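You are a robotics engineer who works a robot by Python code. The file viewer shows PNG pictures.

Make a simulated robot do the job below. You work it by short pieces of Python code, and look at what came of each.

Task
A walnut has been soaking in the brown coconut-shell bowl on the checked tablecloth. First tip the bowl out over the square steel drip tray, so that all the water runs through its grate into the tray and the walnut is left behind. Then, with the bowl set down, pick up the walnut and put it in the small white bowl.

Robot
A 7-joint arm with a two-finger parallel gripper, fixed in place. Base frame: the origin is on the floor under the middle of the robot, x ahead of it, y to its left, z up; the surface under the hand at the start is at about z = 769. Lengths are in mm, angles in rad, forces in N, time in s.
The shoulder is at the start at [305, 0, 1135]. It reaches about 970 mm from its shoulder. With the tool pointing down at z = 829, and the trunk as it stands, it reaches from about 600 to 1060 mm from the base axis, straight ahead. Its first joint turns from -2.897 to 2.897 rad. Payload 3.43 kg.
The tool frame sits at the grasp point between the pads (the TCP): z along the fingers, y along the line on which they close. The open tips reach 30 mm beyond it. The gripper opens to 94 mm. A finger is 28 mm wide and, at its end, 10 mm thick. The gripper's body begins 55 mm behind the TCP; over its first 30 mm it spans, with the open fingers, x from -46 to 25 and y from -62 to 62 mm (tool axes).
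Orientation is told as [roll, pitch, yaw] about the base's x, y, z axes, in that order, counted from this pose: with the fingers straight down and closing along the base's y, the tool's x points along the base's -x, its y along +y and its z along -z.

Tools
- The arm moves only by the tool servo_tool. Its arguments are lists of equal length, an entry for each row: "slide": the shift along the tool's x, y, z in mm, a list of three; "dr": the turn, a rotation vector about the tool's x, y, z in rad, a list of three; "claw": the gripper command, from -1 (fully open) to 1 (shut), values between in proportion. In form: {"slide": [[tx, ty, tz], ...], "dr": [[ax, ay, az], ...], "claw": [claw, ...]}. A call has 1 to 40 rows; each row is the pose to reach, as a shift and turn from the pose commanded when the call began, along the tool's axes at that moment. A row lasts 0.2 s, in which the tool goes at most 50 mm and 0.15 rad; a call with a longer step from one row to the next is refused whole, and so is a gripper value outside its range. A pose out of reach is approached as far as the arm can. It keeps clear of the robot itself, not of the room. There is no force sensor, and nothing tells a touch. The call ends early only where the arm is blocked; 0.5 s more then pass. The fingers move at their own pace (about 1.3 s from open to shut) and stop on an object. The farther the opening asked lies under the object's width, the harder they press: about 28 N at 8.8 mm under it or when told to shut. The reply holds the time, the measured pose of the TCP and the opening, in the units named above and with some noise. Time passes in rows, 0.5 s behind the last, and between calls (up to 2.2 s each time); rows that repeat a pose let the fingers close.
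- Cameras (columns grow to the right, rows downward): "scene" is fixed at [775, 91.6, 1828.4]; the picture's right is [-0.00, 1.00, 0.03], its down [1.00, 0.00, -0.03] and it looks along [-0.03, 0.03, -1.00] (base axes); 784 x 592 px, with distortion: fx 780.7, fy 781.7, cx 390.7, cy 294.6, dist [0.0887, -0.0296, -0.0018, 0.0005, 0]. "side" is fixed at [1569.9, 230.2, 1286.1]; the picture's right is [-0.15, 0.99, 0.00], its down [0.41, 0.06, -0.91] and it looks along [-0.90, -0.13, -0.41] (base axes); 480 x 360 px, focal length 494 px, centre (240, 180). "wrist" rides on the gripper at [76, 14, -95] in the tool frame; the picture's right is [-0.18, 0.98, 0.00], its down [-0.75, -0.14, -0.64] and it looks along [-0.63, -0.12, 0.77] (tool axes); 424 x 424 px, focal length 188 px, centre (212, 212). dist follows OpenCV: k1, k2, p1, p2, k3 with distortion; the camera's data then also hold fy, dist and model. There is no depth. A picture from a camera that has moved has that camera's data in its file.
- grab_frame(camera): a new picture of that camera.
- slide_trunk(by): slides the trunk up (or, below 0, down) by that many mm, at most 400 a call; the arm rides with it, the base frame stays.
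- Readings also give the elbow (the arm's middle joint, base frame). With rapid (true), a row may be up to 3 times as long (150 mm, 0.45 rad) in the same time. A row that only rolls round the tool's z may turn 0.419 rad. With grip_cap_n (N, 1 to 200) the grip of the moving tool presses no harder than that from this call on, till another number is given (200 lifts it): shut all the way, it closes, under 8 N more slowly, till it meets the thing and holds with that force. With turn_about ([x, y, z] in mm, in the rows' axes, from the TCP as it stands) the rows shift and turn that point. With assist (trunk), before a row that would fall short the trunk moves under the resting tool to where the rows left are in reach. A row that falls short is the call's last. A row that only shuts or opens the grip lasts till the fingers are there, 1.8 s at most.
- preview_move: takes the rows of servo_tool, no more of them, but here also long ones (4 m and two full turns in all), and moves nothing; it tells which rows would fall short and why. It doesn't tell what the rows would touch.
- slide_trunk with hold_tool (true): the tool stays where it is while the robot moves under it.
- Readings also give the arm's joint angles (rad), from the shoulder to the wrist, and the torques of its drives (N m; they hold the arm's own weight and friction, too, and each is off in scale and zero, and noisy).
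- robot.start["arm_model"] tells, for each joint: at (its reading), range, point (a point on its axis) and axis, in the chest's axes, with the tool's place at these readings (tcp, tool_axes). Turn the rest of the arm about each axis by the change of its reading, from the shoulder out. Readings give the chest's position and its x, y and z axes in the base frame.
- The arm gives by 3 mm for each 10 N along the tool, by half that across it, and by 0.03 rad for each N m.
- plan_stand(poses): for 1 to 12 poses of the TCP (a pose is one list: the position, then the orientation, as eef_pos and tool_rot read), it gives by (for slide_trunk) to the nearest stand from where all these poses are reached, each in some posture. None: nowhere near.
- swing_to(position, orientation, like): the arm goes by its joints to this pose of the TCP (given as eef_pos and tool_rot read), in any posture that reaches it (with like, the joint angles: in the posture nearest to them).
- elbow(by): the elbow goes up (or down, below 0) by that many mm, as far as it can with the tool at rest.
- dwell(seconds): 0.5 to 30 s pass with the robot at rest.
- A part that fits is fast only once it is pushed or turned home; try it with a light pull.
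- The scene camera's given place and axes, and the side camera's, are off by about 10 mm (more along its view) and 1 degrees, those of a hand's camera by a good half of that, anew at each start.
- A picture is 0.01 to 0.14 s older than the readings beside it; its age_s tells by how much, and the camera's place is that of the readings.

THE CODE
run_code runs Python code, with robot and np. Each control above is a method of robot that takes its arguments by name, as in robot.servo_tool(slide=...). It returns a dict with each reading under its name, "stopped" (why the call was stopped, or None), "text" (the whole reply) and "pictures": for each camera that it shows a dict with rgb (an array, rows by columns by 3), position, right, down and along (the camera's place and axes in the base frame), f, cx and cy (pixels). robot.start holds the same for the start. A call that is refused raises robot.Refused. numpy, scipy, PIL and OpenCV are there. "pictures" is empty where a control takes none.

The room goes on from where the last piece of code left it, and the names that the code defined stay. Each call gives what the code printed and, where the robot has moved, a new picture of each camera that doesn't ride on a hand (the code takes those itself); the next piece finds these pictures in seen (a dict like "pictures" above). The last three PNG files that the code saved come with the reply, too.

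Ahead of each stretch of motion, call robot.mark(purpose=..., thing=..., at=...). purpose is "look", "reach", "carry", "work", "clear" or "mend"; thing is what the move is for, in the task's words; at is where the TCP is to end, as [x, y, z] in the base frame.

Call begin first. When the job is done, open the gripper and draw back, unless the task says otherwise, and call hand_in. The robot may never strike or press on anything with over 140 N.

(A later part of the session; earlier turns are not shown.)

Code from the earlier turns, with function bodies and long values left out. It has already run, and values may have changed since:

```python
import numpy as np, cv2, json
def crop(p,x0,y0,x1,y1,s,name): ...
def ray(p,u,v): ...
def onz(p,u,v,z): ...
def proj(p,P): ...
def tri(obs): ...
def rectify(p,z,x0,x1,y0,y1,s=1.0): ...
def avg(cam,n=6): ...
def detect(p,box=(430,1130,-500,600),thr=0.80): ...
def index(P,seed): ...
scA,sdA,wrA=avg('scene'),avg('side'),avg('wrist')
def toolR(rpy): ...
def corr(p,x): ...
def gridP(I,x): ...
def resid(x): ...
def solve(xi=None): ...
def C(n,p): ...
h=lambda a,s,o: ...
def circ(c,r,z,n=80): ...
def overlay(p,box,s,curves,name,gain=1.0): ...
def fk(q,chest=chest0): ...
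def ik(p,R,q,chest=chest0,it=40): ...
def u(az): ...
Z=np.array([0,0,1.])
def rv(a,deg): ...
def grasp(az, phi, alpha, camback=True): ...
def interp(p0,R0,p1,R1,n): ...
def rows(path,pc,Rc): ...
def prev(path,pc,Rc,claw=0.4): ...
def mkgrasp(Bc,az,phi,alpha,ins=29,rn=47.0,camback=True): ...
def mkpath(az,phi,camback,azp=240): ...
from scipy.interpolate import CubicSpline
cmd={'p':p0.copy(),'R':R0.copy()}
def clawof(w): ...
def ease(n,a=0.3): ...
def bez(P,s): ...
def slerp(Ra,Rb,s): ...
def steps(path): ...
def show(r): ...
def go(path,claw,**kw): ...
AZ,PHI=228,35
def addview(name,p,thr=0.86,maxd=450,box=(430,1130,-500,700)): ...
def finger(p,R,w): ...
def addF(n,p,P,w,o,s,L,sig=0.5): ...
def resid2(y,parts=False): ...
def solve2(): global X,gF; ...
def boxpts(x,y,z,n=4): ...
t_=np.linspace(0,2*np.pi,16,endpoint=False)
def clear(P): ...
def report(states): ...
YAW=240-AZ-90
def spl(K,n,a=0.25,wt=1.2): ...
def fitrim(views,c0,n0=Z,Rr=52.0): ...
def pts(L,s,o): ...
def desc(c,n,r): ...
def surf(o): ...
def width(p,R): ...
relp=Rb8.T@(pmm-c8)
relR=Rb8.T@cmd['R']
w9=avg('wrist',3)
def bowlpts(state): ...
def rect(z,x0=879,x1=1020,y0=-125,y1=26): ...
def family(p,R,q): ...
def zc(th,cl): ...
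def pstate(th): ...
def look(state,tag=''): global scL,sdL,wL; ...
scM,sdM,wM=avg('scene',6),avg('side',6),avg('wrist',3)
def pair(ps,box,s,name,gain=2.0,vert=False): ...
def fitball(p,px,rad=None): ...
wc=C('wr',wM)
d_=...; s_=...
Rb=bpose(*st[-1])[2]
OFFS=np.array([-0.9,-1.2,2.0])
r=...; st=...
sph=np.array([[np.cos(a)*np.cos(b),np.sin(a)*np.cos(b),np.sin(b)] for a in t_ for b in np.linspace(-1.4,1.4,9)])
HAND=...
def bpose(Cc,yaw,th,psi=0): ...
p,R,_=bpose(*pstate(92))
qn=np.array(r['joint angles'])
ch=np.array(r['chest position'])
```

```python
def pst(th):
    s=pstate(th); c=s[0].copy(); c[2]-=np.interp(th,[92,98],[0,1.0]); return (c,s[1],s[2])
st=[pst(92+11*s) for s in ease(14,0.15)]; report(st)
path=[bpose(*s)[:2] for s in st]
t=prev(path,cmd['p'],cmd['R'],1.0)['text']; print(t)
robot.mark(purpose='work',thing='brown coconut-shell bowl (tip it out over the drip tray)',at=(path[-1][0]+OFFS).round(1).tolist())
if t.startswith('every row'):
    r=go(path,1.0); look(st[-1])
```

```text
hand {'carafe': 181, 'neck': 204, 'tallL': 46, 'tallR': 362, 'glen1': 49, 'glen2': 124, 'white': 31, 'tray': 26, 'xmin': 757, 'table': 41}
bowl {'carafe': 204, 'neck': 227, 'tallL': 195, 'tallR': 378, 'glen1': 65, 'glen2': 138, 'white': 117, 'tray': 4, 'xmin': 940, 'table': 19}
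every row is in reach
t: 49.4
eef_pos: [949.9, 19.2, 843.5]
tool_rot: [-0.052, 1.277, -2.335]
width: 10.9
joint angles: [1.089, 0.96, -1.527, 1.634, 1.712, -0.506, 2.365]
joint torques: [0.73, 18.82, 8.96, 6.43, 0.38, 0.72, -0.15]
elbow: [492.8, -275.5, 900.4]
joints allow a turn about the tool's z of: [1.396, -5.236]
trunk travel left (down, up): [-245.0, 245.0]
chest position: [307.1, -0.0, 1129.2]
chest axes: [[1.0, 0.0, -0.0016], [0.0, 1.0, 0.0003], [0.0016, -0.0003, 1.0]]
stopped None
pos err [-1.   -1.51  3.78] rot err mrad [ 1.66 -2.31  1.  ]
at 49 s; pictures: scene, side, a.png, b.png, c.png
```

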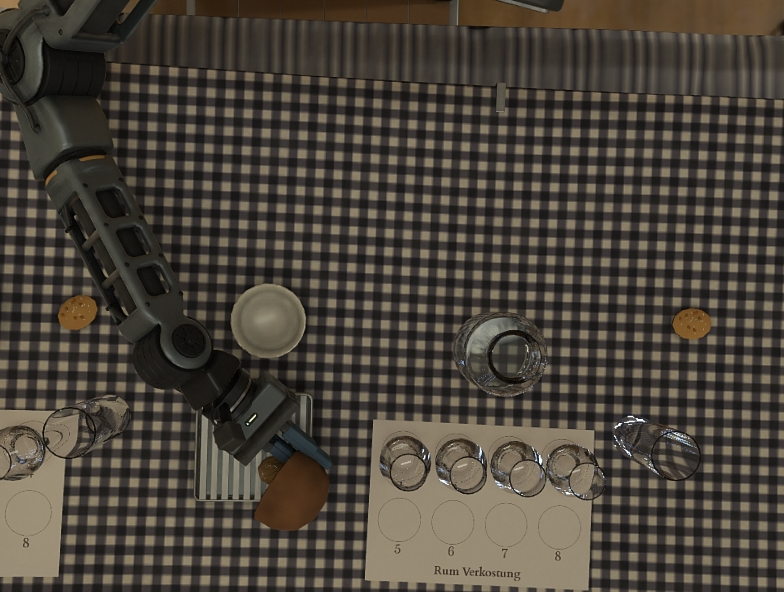

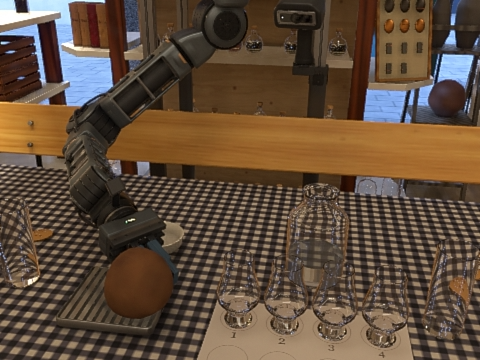

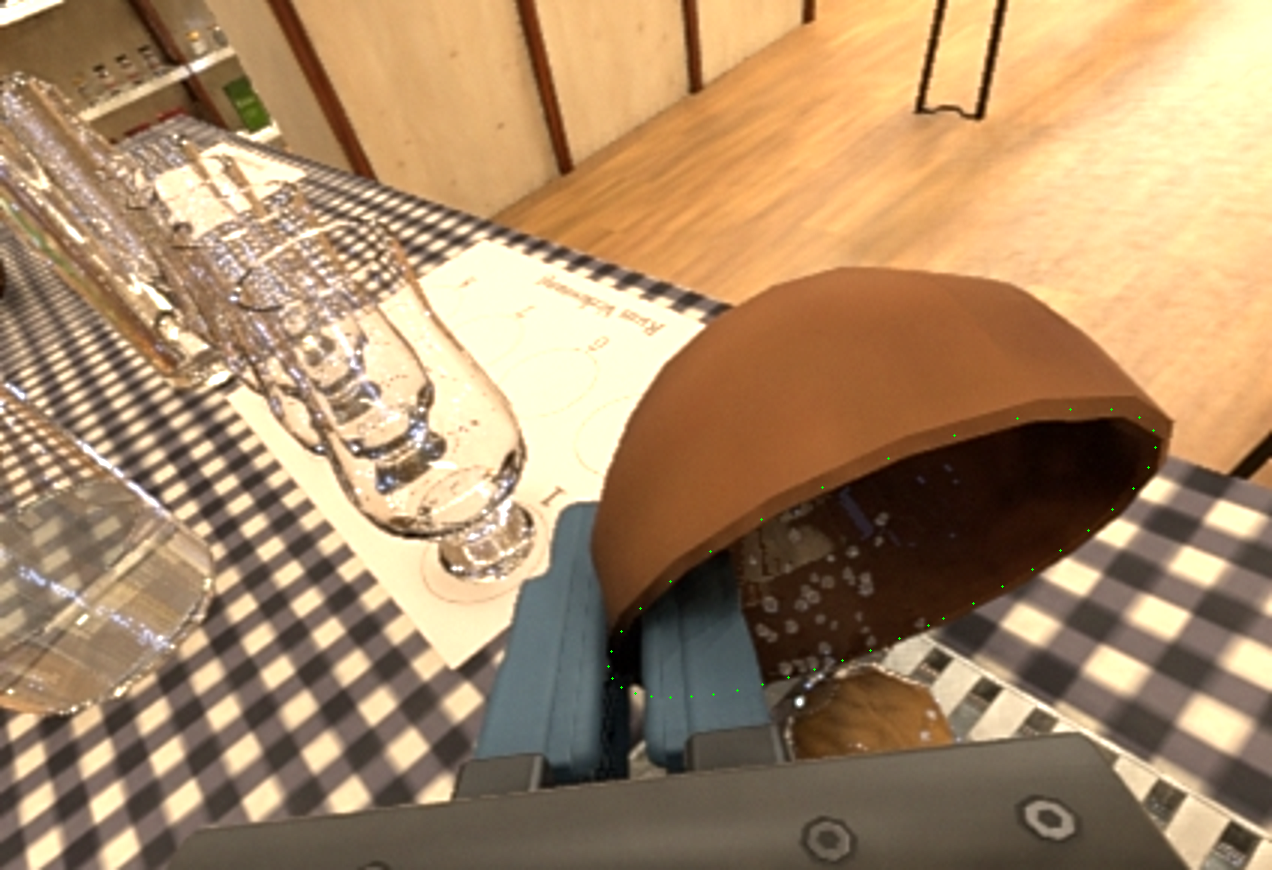

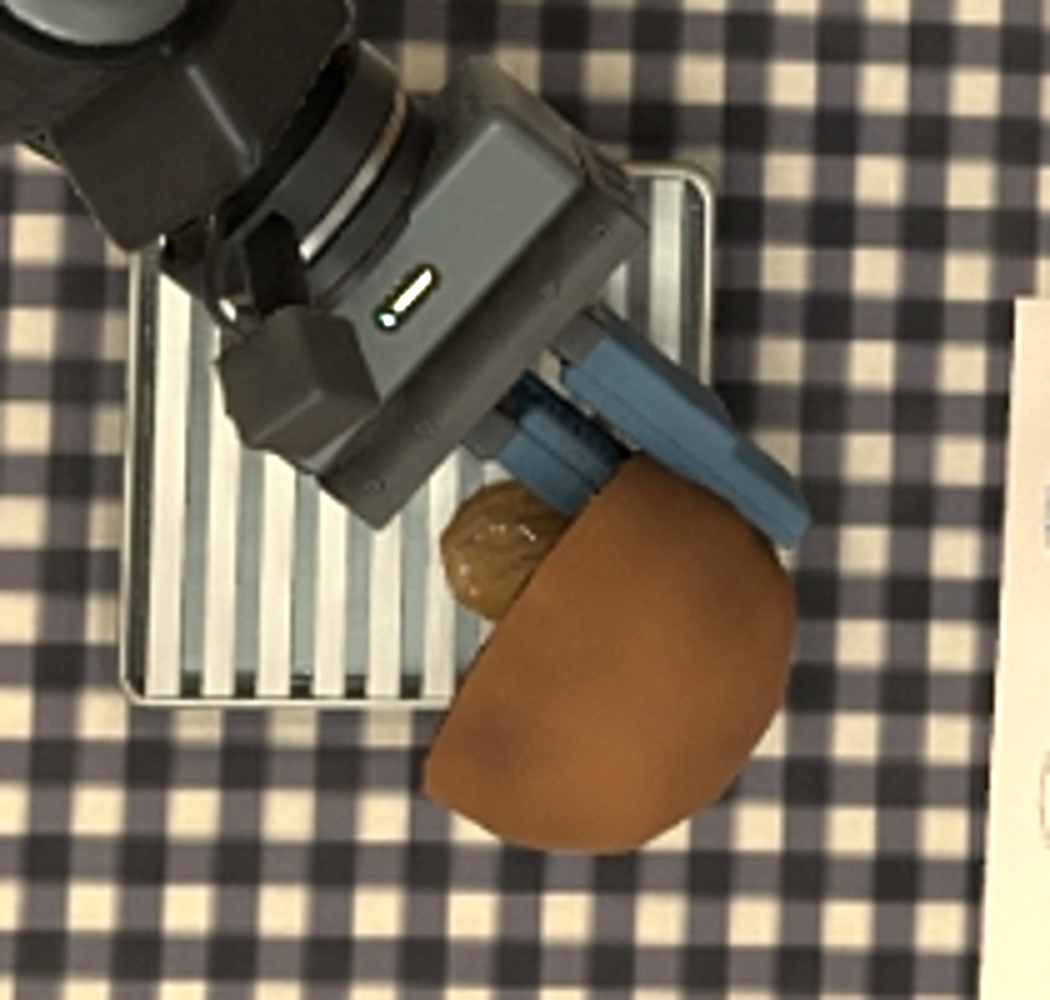

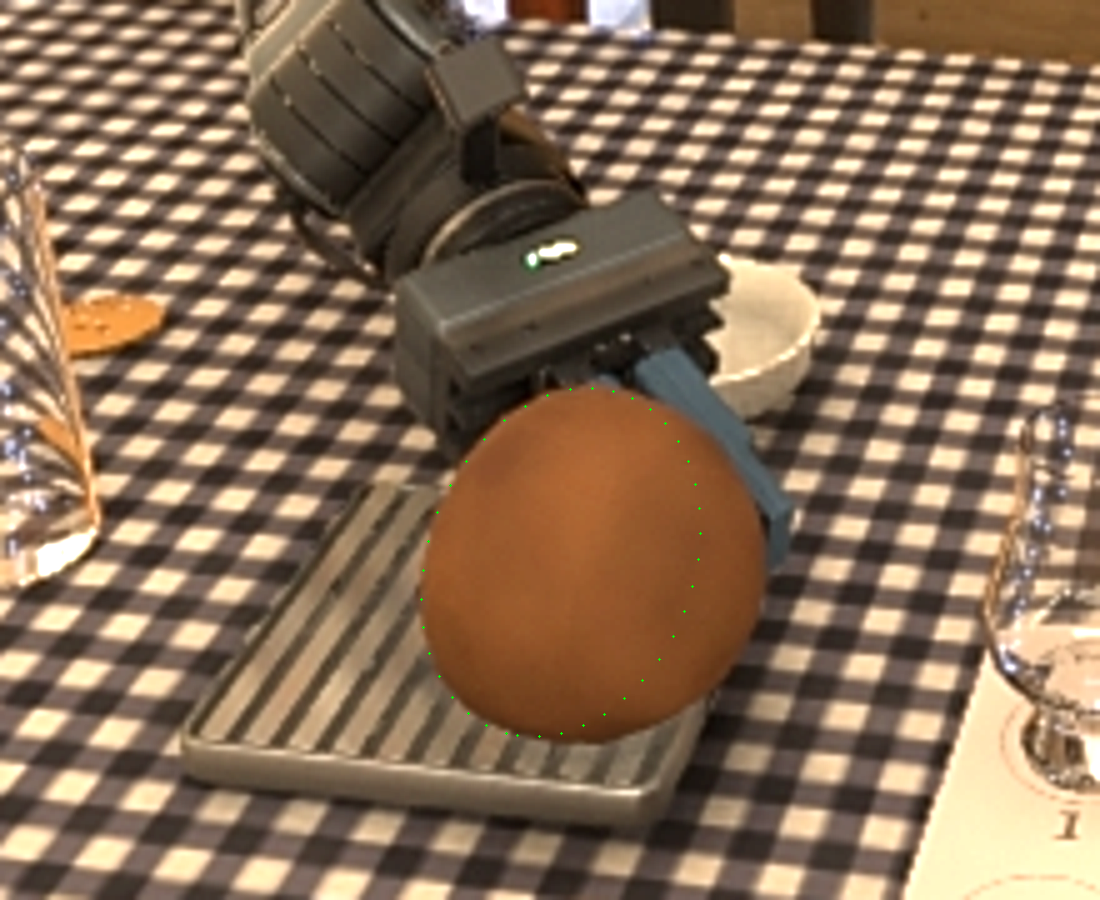

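```python
scN=avg('scene',5); wN=avg('wrist',3)
d_,s_=fitball(C('sc',scN),pts([(505,480),(465,502),(441,545),(452,590),(490,618)],5,(170,360)))
o=C('sc',scN)['position']; Wn=o+d_*(800-o[2])/d_[2]; print('walnut',Wn,'radius',s_*np.linalg.norm(Wn-o))
OFFS=np.array([-0.5,-1.4,2.4])
c0=st[-1][0]; Bend=np.array([780.3,391.2,826.0])
K=np.array([[*c0,YAW,103],[986,-8,862,YAW,99],[982,-14,888,YAW,80],[968,-26,902,-76,52],[935,-36,908,-68,24],[875,-26,910,-52,6],[785,25,910,-32,0],[700,125,906,-12,0],[676,235,902,-2,0],[692,322,895,0,0],[742,382,878,0,0],[776,391,853,0,0],[*Bend,0,0]])
def spl2(K,n,a0=0.15,a1=0.25,wt=4.5):
    d=np.r_[0,np.cumsum(np.linalg.norm(np.diff(K*[1,1,1,wt,wt],axis=0),axis=1))]
    cs=CubicSpline(d/d[-1],K,bc_type='natural')
    t=np.linspace(0,1,2001); v=np.minimum(1,np.minimum(t/a0,(1-t)/a1)); v=0.5-0.5*np.cos(np.pi*v); s=np.cumsum(v); s=(s-s[0])/(s[-1]-s[0])
    return [(k[:3],k[3],k[4]) for k in cs(np.interp(np.arange(1,n+1)/n,t,s))]
st2=spl2(K,37); report(st2)
path=[bpose(*s)[:2] for s in st2]; print(steps(path))
print('to walnut: bowl',min(np.linalg.norm(bowlpts(s)[1]-Wn,axis=1).min() for s in st2)-18,'hand',min(np.linalg.norm(p+OFFS+HAND@R.T-Wn,axis=1).min() for p,R in path)-18)
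print(prev(path,cmd['p'],cmd['R'],1.0)['text'])
print(np.array([np.r_[s[0],s[1],s[2]] for s in st2]).round(0))
overlay(wN,(200,130,400,280),6,[],'c.png',2.5)
```

```text
walnut [976.67 -23.19 800.  ] radius 17.39371351600493
hand {'carafe': 36, 'neck': 59, 'tallL': 47, 'tallR': 136, 'glen1': 48, 'glen2': 112, 'white': 32, 'tray': 27, 'xmin': 481, 'table': 11}
bowl {'carafe': 28, 'neck': 51, 'tallL': 122, 'tallR': 80, 'glen1': 64, 'glen2': 137, 'white': 49, 'tray': 5, 'xmin': 624, 'table': 0}
(np.float64(39.51301951693294), 0.16006884494640883)
to walnut: bowl 9.538857563915325 hand 21.366476292661957
every row is in reach
[[985.  -9. 839. -78. 103.]
 [985.  -9. 845. -78. 102.]
 [986.  -8. 858. -78. 100.]
 [986.  -8. 874. -78.  95.]
 [984. -11. 884. -78.  87.]
 [981. -15. 889. -78.  78.]
 [978. -18. 893. -78.  69.]
 [974. -22. 898. -77.  61.]
 [968. -26. 902. -76.  53.]
 [962. -30. 905. -75.  44.]
 [953. -33. 906. -73.  36.]
 [942. -35. 908. -70.  28.]
 [927. -36. 908. -66.  20.]
 [910. -35. 909. -61.  14.]
 [890. -31. 910. -56.   9.]
 [867. -23. 910. -50.   5.]
 [842. -11. 910. -44.   2.]
 [816.   4. 910. -39.   1.]
 [790.  21. 910. -33.   0.]
 [765.  41. 909. -28.  -0.]
 [742.  64. 908. -22.  -0.]
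 [721.  89. 907. -18.  -0.]
 [703. 118. 906. -13.  -0.]
 [690. 151. 905.  -9.   0.]
 [681. 186. 904.  -5.   0.]
 [676. 224. 903.  -3.   0.]
 [677. 262. 900.  -1.  -0.]
 [685. 301. 897.  -0.  -0.]
 [699. 338. 893.   0.   0.]
 [720. 367. 886.   0.   0.]
 [746. 384. 876.  -0.  -0.]
 [768. 390. 863.  -0.  -0.]
 [778. 391. 848.   0.   0.]
 [780. 391. 836.   0.   0.]
 [780. 391. 829.   0.   0.]
 [780. 391. 826.   0.   0.]
 [780. 391. 826.   0.   0.]]
at 49 s; pictures: scene, side, c.png
```

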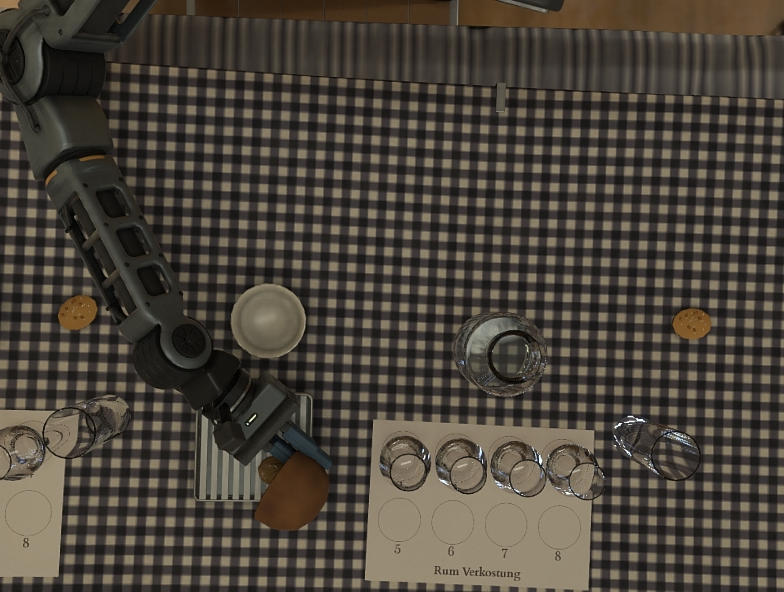

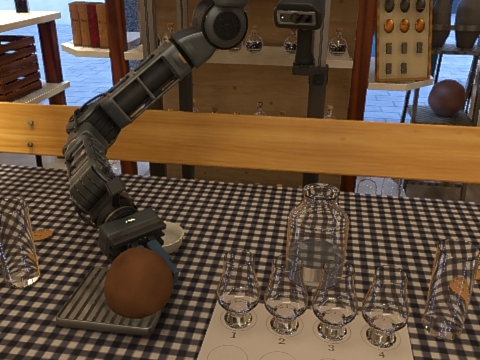

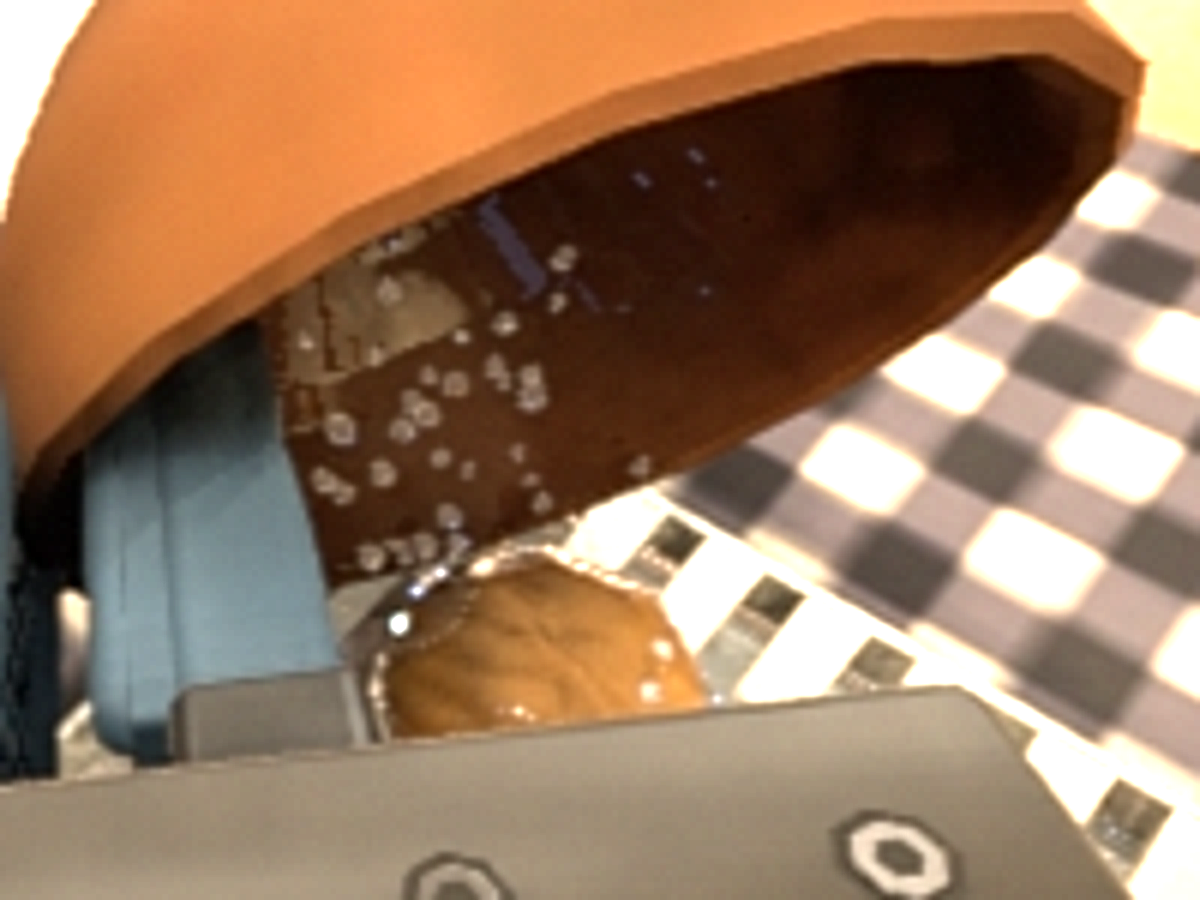

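```python
st2=spl2(K,39,wt=5.2); report(st2)
path=[bpose(*s)[:2] for s in st2]; print(steps(path))
t=prev(path,cmd['p'],cmd['R'],1.0)['text']; print(t)
if t.startswith('every row') and steps(path)[1]<0.149:
    robot.mark(purpose='carry',thing='brown coconut-shell bowl (set it down)',at=(path[-1][0]+OFFS).round(1).tolist())
    r=go(path,1.0)
    wB=avg('wrist',3); scB,sdB=avg('scene',6),avg('side',6)
    overlay(C('sd',sdB),(330,150,450,285),7,[circ(Bend,51.5,Bend[2]),circ(Bend,20,768)],'a.png',1.8)
    pair([scB],(180,375,335,520),7,'b.png',1.6)
    pair([sdB],(45,255,185,345),9,'c.png',1.8)
```

```text
hand {'carafe': 36, 'neck': 59, 'tallL': 47, 'tallR': 136, 'glen1': 48, 'glen2': 111, 'white': 32, 'tray': 27, 'xmin': 480, 'table': 11}
bowl {'carafe': 28, 'neck': 51, 'tallL': 121, 'tallR': 80, 'glen1': 64, 'glen2': 137, 'white': 49, 'tray': 5, 'xmin': 624, 'table': 0}
(np.float64(40.019016049944895), 0.1398811988805128)
every row is in reach
t: 57.3
eef_pos: [749.6, 360.4, 818.7]
tool_rot: [0.219, -0.511, -0.81]
width: 10.9
joint angles: [-0.084, 1.578, -1.943, 1.761, 1.079, -1.571, 2.691]
joint torques: [0.73, 21.45, 8.43, 0.45, -0.55, -0.46, -0.12]
elbow: [703.0, 72.4, 1124.7]
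joints allow a turn about the tool's z of: [0.698, -5.76]
trunk travel left (down, up): [-245.0, 245.0]
chest position: [307.1, 0.9, 1134.4]
chest axes: [[1.0, 0.0, -0.0016], [0.0, 1.0, -0.0007], [0.0016, 0.0007, 1.0]]
stopped None
pos err [ 0.4  -0.69  3.03] rot err mrad [1.97 2.04 3.9 ]
at 57 s; pictures: scene, side, a.png, b.png, c.png
```

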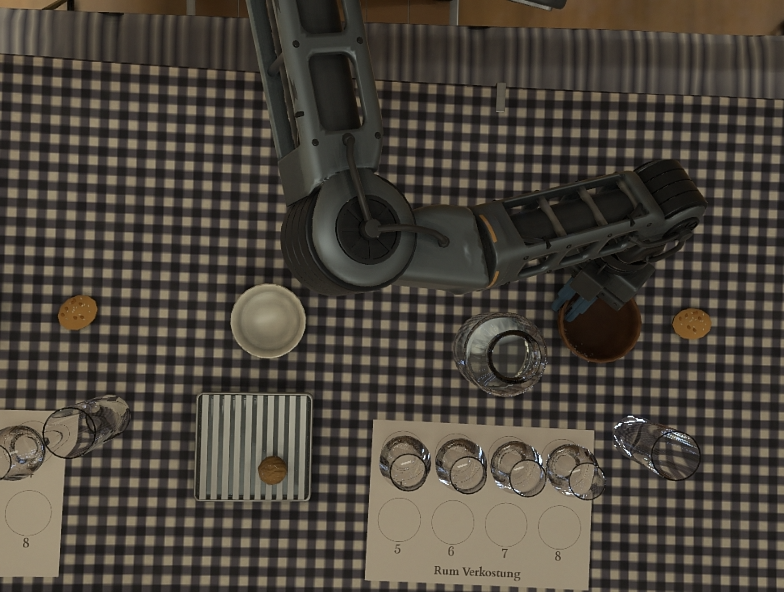

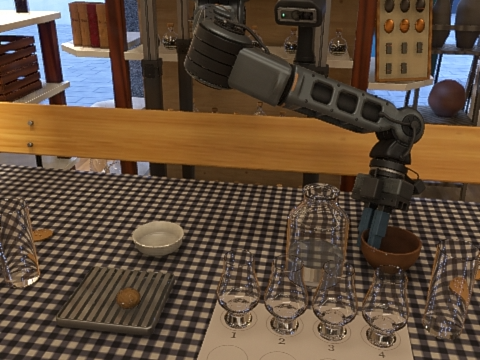

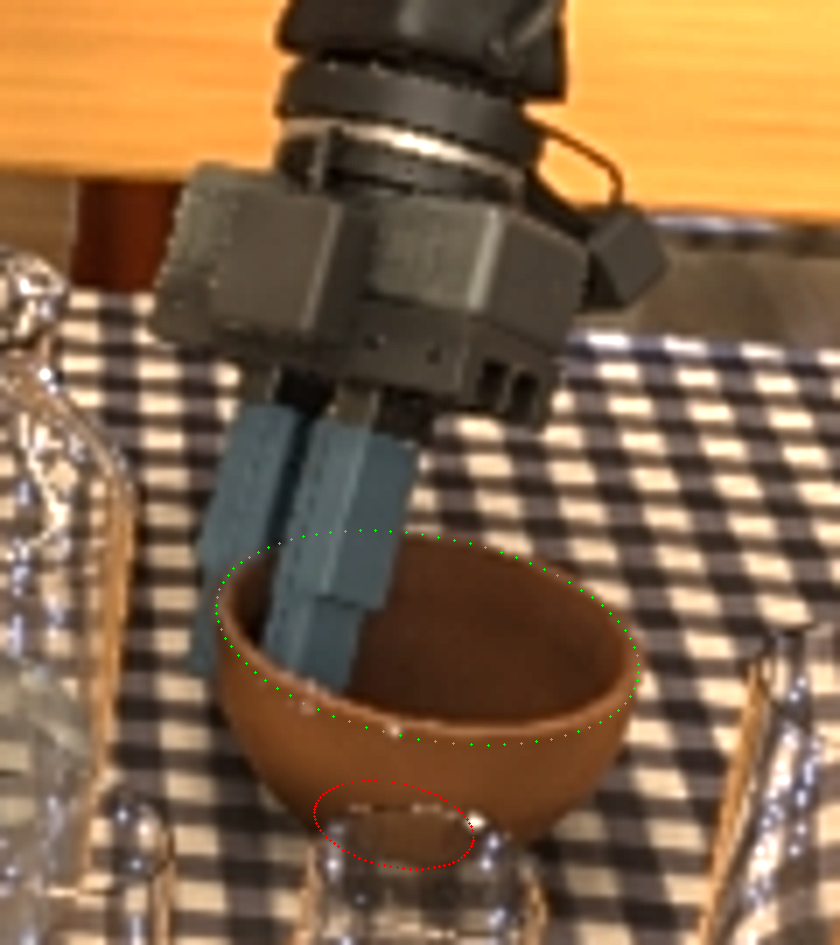

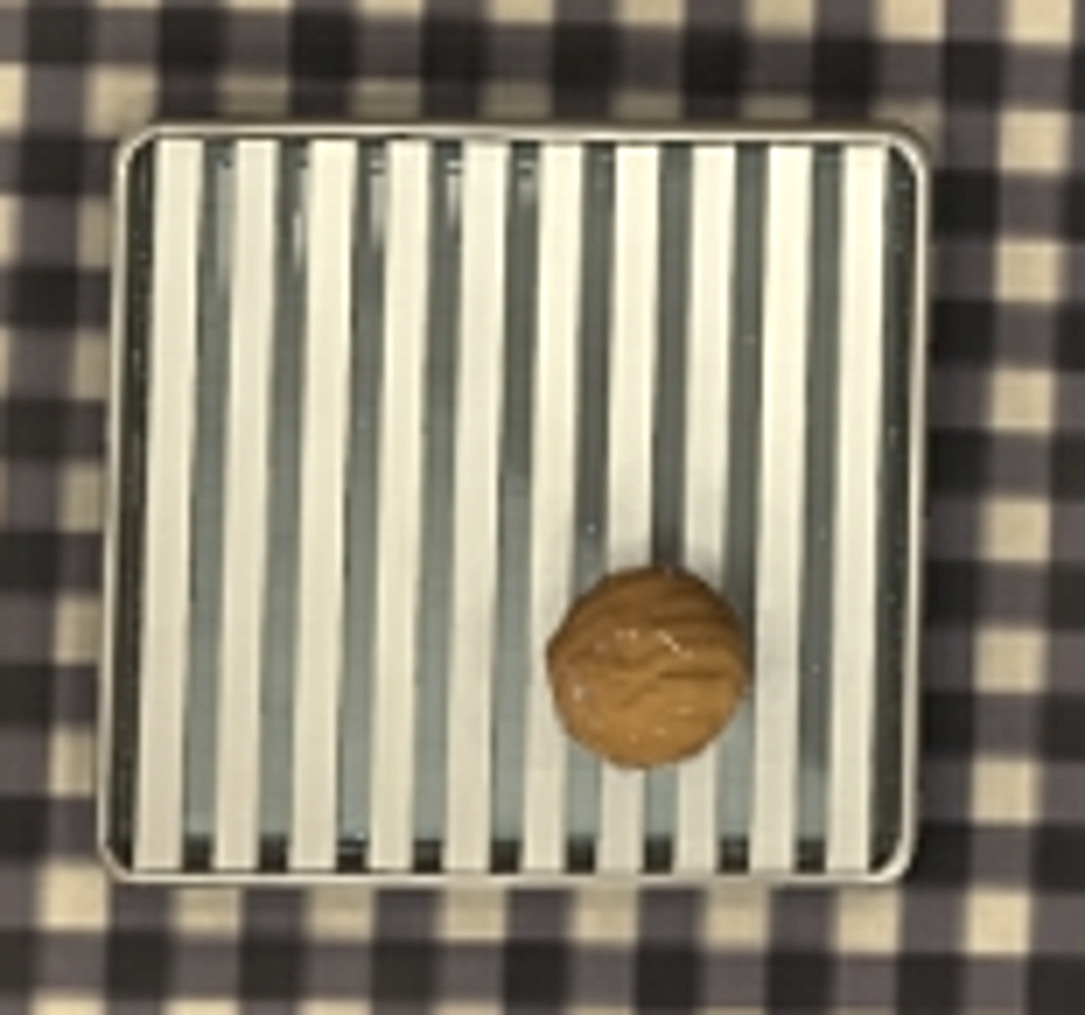

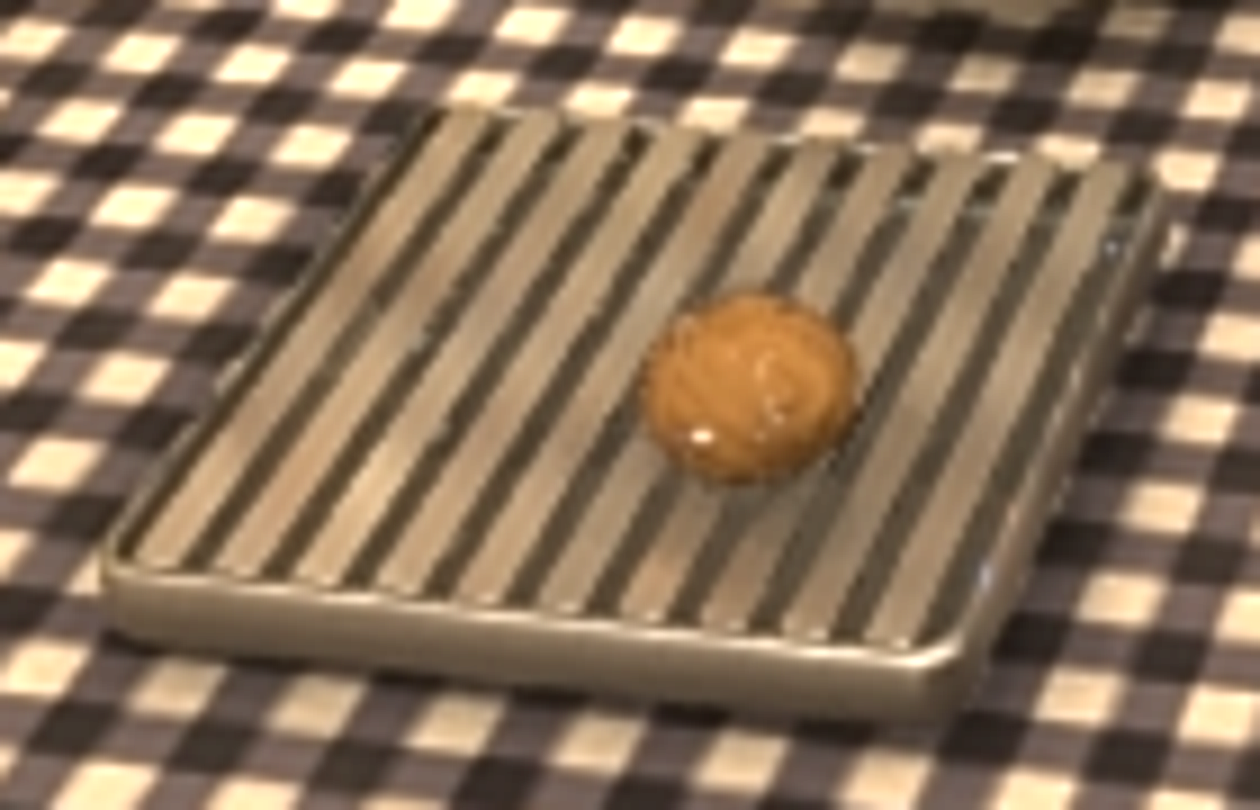

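```python
scC,sdC=C('sc',scB),C('sd',sdB)
Wn,e=tri([(scC,*h((648,667),7,(180,375))),(sdC,*h((749,389),9,(45,255)))]); print('walnut',Wn,e)
print('dia scene',203/7*np.linalg.norm(Wn-scC['position'])/781/1.03,'side w,h',np.array([215,192])/9*((Wn-sdC['position'])@sdC['along'])/494.5)
WB=tri([(scC,170+393/4-.5,260+244/4-.5),(sdC,474/3-.5,701/3-.5),(C('wr',wrA),641/3-.5,428/3-.5)])[0]; print(WB)
overlay(sdC,(125,212,192,262),16,[circ(WB,49,801),circ(WB,46,790),circ(WB,40,780),circ(WB,28,773),circ(WB,26,768)],'a.png',1.5)
overlay(C('wr',w9),(80,220,180,285),10,[circ(WB,49,801),circ(WB,46,790),circ(WB,40,780),circ(WB,28,773),circ(WB,26,768)],'b.png',1.0)
robot.mark(purpose='clear',thing='brown coconut-shell bowl',at=[715,372,880])
r=go([(cmd['p'],cmd['R'])]*3,clawof(30))
wB2=avg('wrist',2); overlay(C('wr',wB2),(110,60,424,290),4,[circ(Bend,51.5,Bend[2])],'c.png',2.0)
```

```text
walnut [977.01 -23.01 800.57] [0.42656771658992737, 0.4265677165898748]
dia scene 37.496576647211796 side w,h [36.68 32.76]
[784.47 -32.96 800.78]
t: 58.7
eef_pos: [748.8, 360.9, 817.6]
tool_rot: [0.217, -0.511, -0.81]
width: 29.8
joint angles: [-0.086, 1.576, -1.943, 1.759, 1.079, -1.569, 2.69]
joint torques: [0.32, 21.98, 8.34, 0.7, -0.44, -0.6, -0.14]
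elbow: [703.0, 72.4, 1124.7]
joints allow a turn about the tool's z of: [0.698, -5.76]
trunk travel left (down, up): [-252.0, 238.0]
chest position: [307.1, 0.9, 1134.4]
chest axes: [[1.0, 0.0, -0.0016], [0.0, 1.0, -0.0007], [0.0016, 0.0007, 1.0]]
stopped None
pos err [-0.4  -0.19  1.93] rot err mrad [0.77 3.3  2.92]
at 59 s; pictures: scene, side, a.png, b.png, c.png
```

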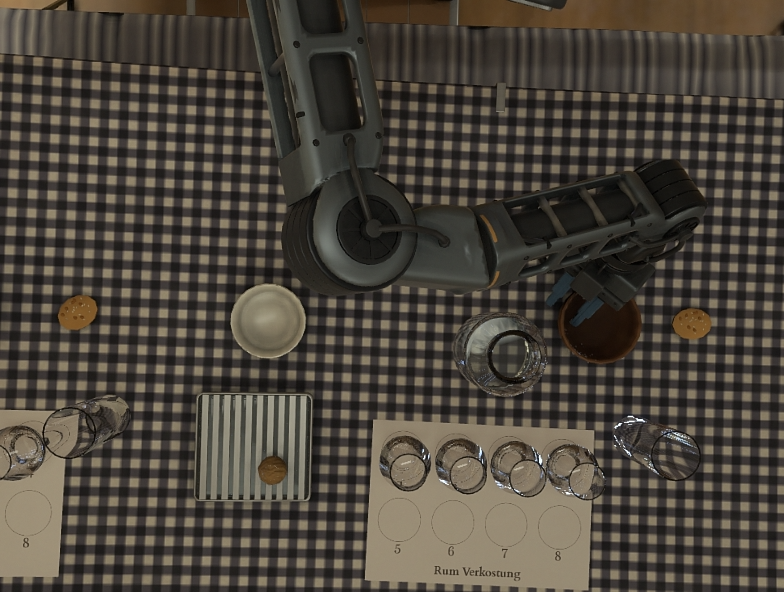

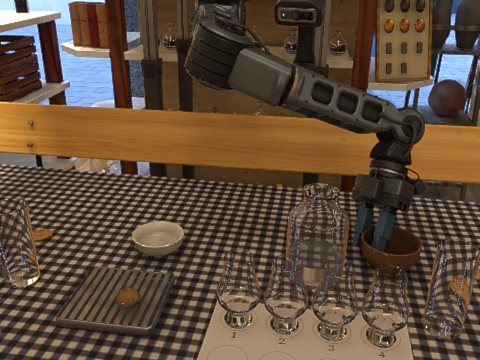

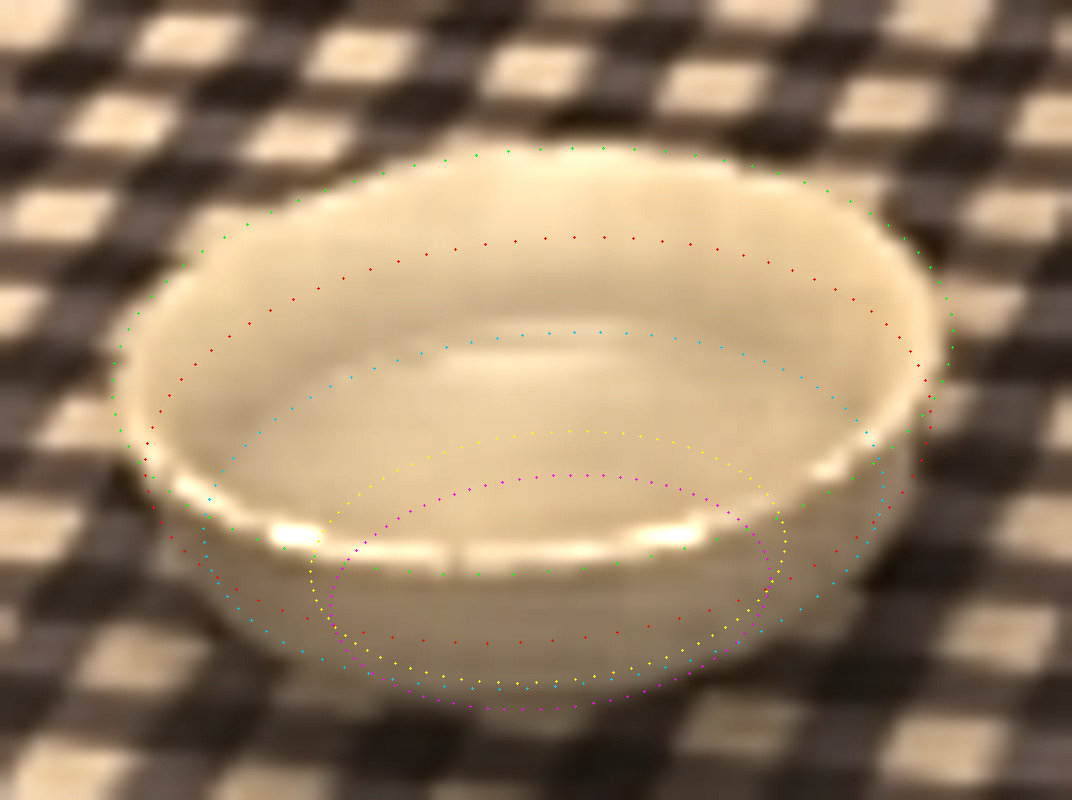

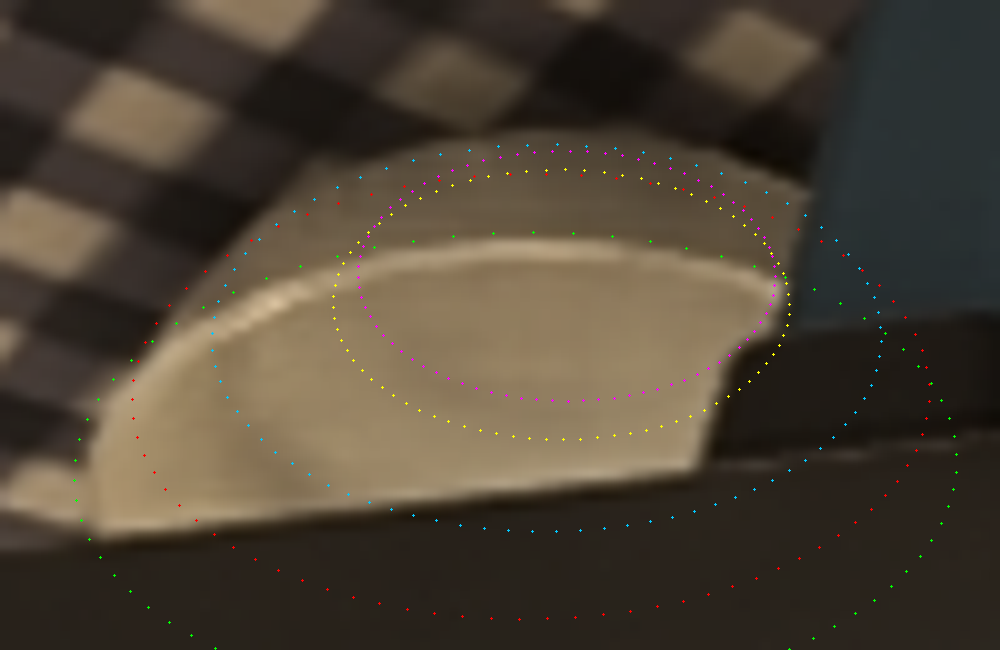

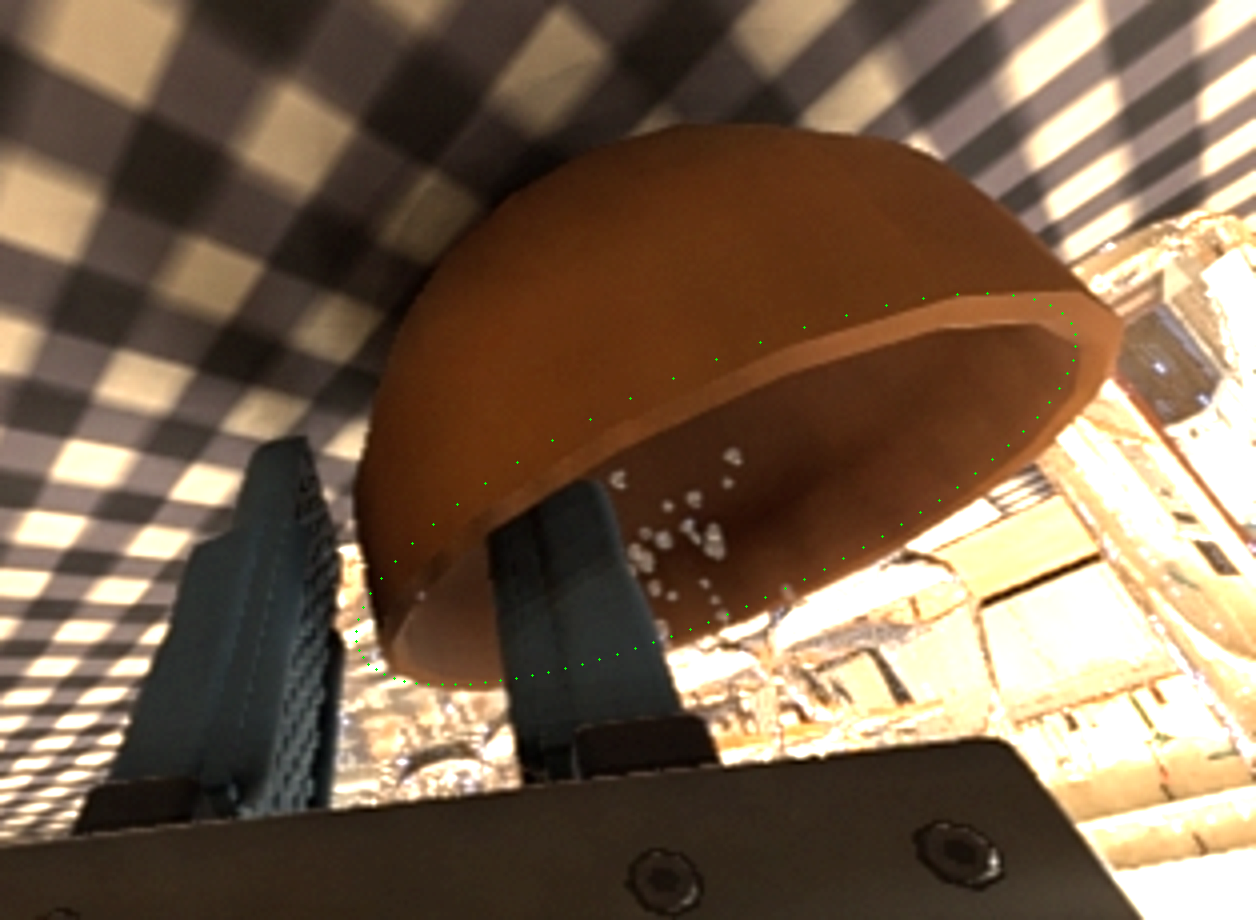

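```python
OFFS=np.array([-0.5,-1.0,2.3])
HANDO=np.vstack([HAND,boxpts((-14,14),(-50,50),(-55,5)),boxpts((-14,14),(-42,42),(5,30)),boxpts((-25,25),(-62,62),(-85,-55))])
pa,Ra=cmd['p']+OFFS,cmd['R'].copy(); ax=Ra[:,2]
Rw=toolR([0,0,np.radians(-30)]); pw=np.array([977.0,-23.0,819.0])
KP=np.array([pa,pa-ax*28+[0,0,4],pa-ax*58+[0,0,12],[690,335,922],[690,230,942],[745,115,935],[860,30,912],[955,-15,880],pw+[-1.5,0.5,30],pw])
KS=np.array([0,0,0,0.12,0.4,0.7,0.93,1,1,1.])
d=np.r_[0,np.cumsum(np.linalg.norm(np.diff(KP,axis=0),axis=1))]; d/=d[-1]
from scipy.interpolate import PchipInterpolator
cs=CubicSpline(d,KP,bc_type='natural'); co=PchipInterpolator(d,KS)
n=24; ss=ease(n,0.33)
path=[(cs(s)-OFFS,slerp(Ra,Rw,float(co(s)))) for s in ss]
print(steps(path))
Bnow=np.array([781,393,826.5])
for p,R in path[:6]:
    try: print(np.round(p+OFFS),np.round(width(p+OFFS-Bnow,R),1))
    except Exception as e: print(np.round(p+OFFS),'clear of the rim')
oh=[clear(p+OFFS+HANDO@R.T) for p,R in path]; print({k:round(min(o[k] for o in oh)) for k in oh[0]})
print([round(o['carafe']) for o in oh])
pb=np.array([784.5,-33,815.])
t=prev(path+[(pw+[0,0,50]-OFFS,Rw),(pb+[0,0,50]-OFFS,Rw),(pb-OFFS,Rw)],cmd['p'],cmd['R'],0.3)['text']; print(t)
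claws=[clawof(30+(62-30)*np.clip((i-7)/6,0,1)) for i in range(n)]
```

```text
(np.float64(44.46121854289508), 0.07108746665818637)
[748. 360. 818.] [11.9  0.5]
[747. 361. 822.] [11.9  0.5]
[742. 362. 830.] [11.5  0.3]
[735. 366. 846.] [10.3 -0.5]
[725. 371. 870.] clear of the rim
[709. 365. 898.] clear of the rim
{'carafe': 32, 'neck': 50, 'tallL': 128, 'tallR': 122, 'glen1': 64, 'glen2': 132, 'white': 78, 'tray': 6, 'xmin': 535, 'table': 10}
[35, 37, 41, 49, 60, 68, 65, 51, 37, 32, 39, 54, 66, 83, 106, 123, 133, 145, 152, 155, 155, 155, 154, 154]
every row is in reach
at 59 s; pictures: scene, side
```

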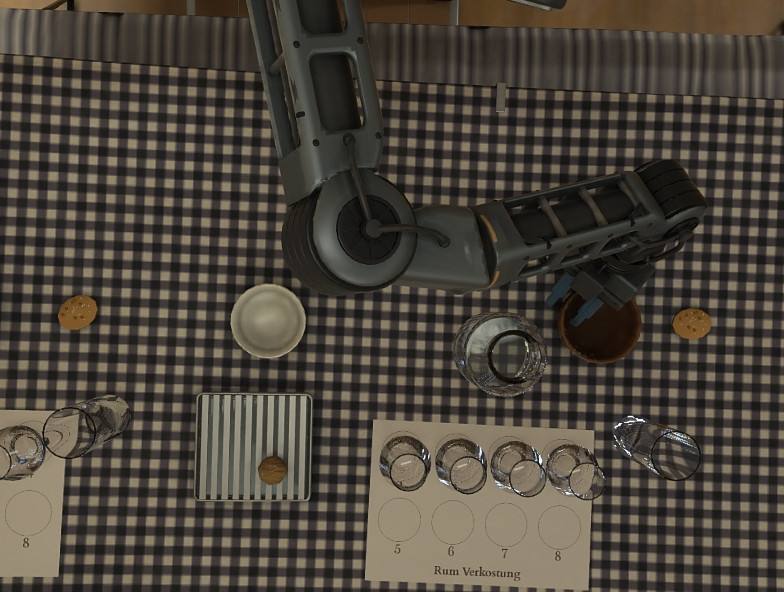

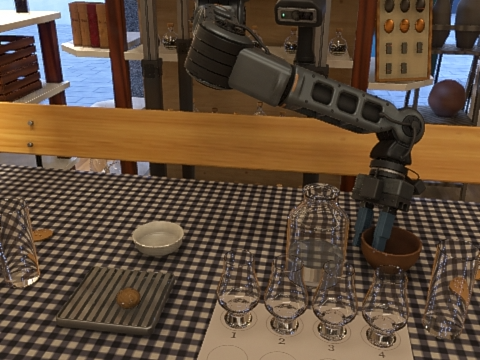

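```python
KP2=np.vstack([KP[:7],[950,-13,888],pw+[0,0,38]]); KS2=np.array([0,0,0,0.12,0.4,0.7,0.93,1,1.])
d=np.r_[0,np.cumsum(np.linalg.norm(np.diff(KP2,axis=0),axis=1))]; d/=d[-1]
cs=CubicSpline(d,KP2,bc_type='natural'); co=PchipInterpolator(d,KS2)
n=22; path=[(cs(s)-OFFS,slerp(Ra,Rw,float(co(s)))) for s in ease(n,0.32)]
print(steps(path)); oh=[clear(p+OFFS+HANDO@R.T) for p,R in path]; print({k:round(min(o[k] for o in oh)) for k in oh[0]})
robot.mark(purpose='reach',thing='walnut',at=pw.tolist())
r=go(path,[clawof(30)]*7+[clawof(60)]*(n-7))
wW=avg('wrist',3); sdW=avg('side',3); scW=avg('scene',2)
def ball(c,rr=18.5,rz=16.5): return np.vstack([circ(c,rr*np.cos(a),c[2]+rz*np.sin(a),24) for a in np.linspace(-1.2,1.2,5)])
pm,Rm=np.array(r['eef_pos']),toolR(r['tool_rot'])
overlay(C('wr',wW),(90,40,350,280),4,[ball(Wn),finger(pm,Rm,60),finger(pw,Rw,60)],'a.png',1.2)
overlay(C('sd',sdW),(60,190,200,340),7,[ball(Wn),finger(pm,Rm,60)],'b.png',1.8)
```

```text
(np.float64(45.4922346417174), 0.07096174768209974)
{'carafe': 33, 'neck': 51, 'tallL': 128, 'tallR': 122, 'glen1': 65, 'glen2': 133, 'white': 79, 'tray': 44, 'xmin': 533, 'table': 10}
t: 63.6
eef_pos: [976.6, -24.0, 857.8]
tool_rot: [0.0, 0.001, -0.524]
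width: 60.0
joint angles: [0.59, 1.531, -1.703, 1.192, 1.583, -1.433, 1.127]
joint torques: [0.56, 26.23, 8.45, 0.72, -0.03, -0.18, -0.2]
elbow: [661.7, -192.3, 1111.2]
joints allow a turn about the tool's z of: [1.745, -4.014]
trunk travel left (down, up): [-252.0, 238.0]
chest position: [306.4, -0.5, 1133.2]
chest axes: [[1.0, 0.0, -0.0018], [0.0, 1.0, 0.0001], [0.0018, -0.0001, 1.0]]
stopped None
pos err [-0.9 -2.   3.1] rot err mrad [ 0.5   0.87 -0.4 ]
at 64 s; pictures: scene, side, a.png, b.png
```

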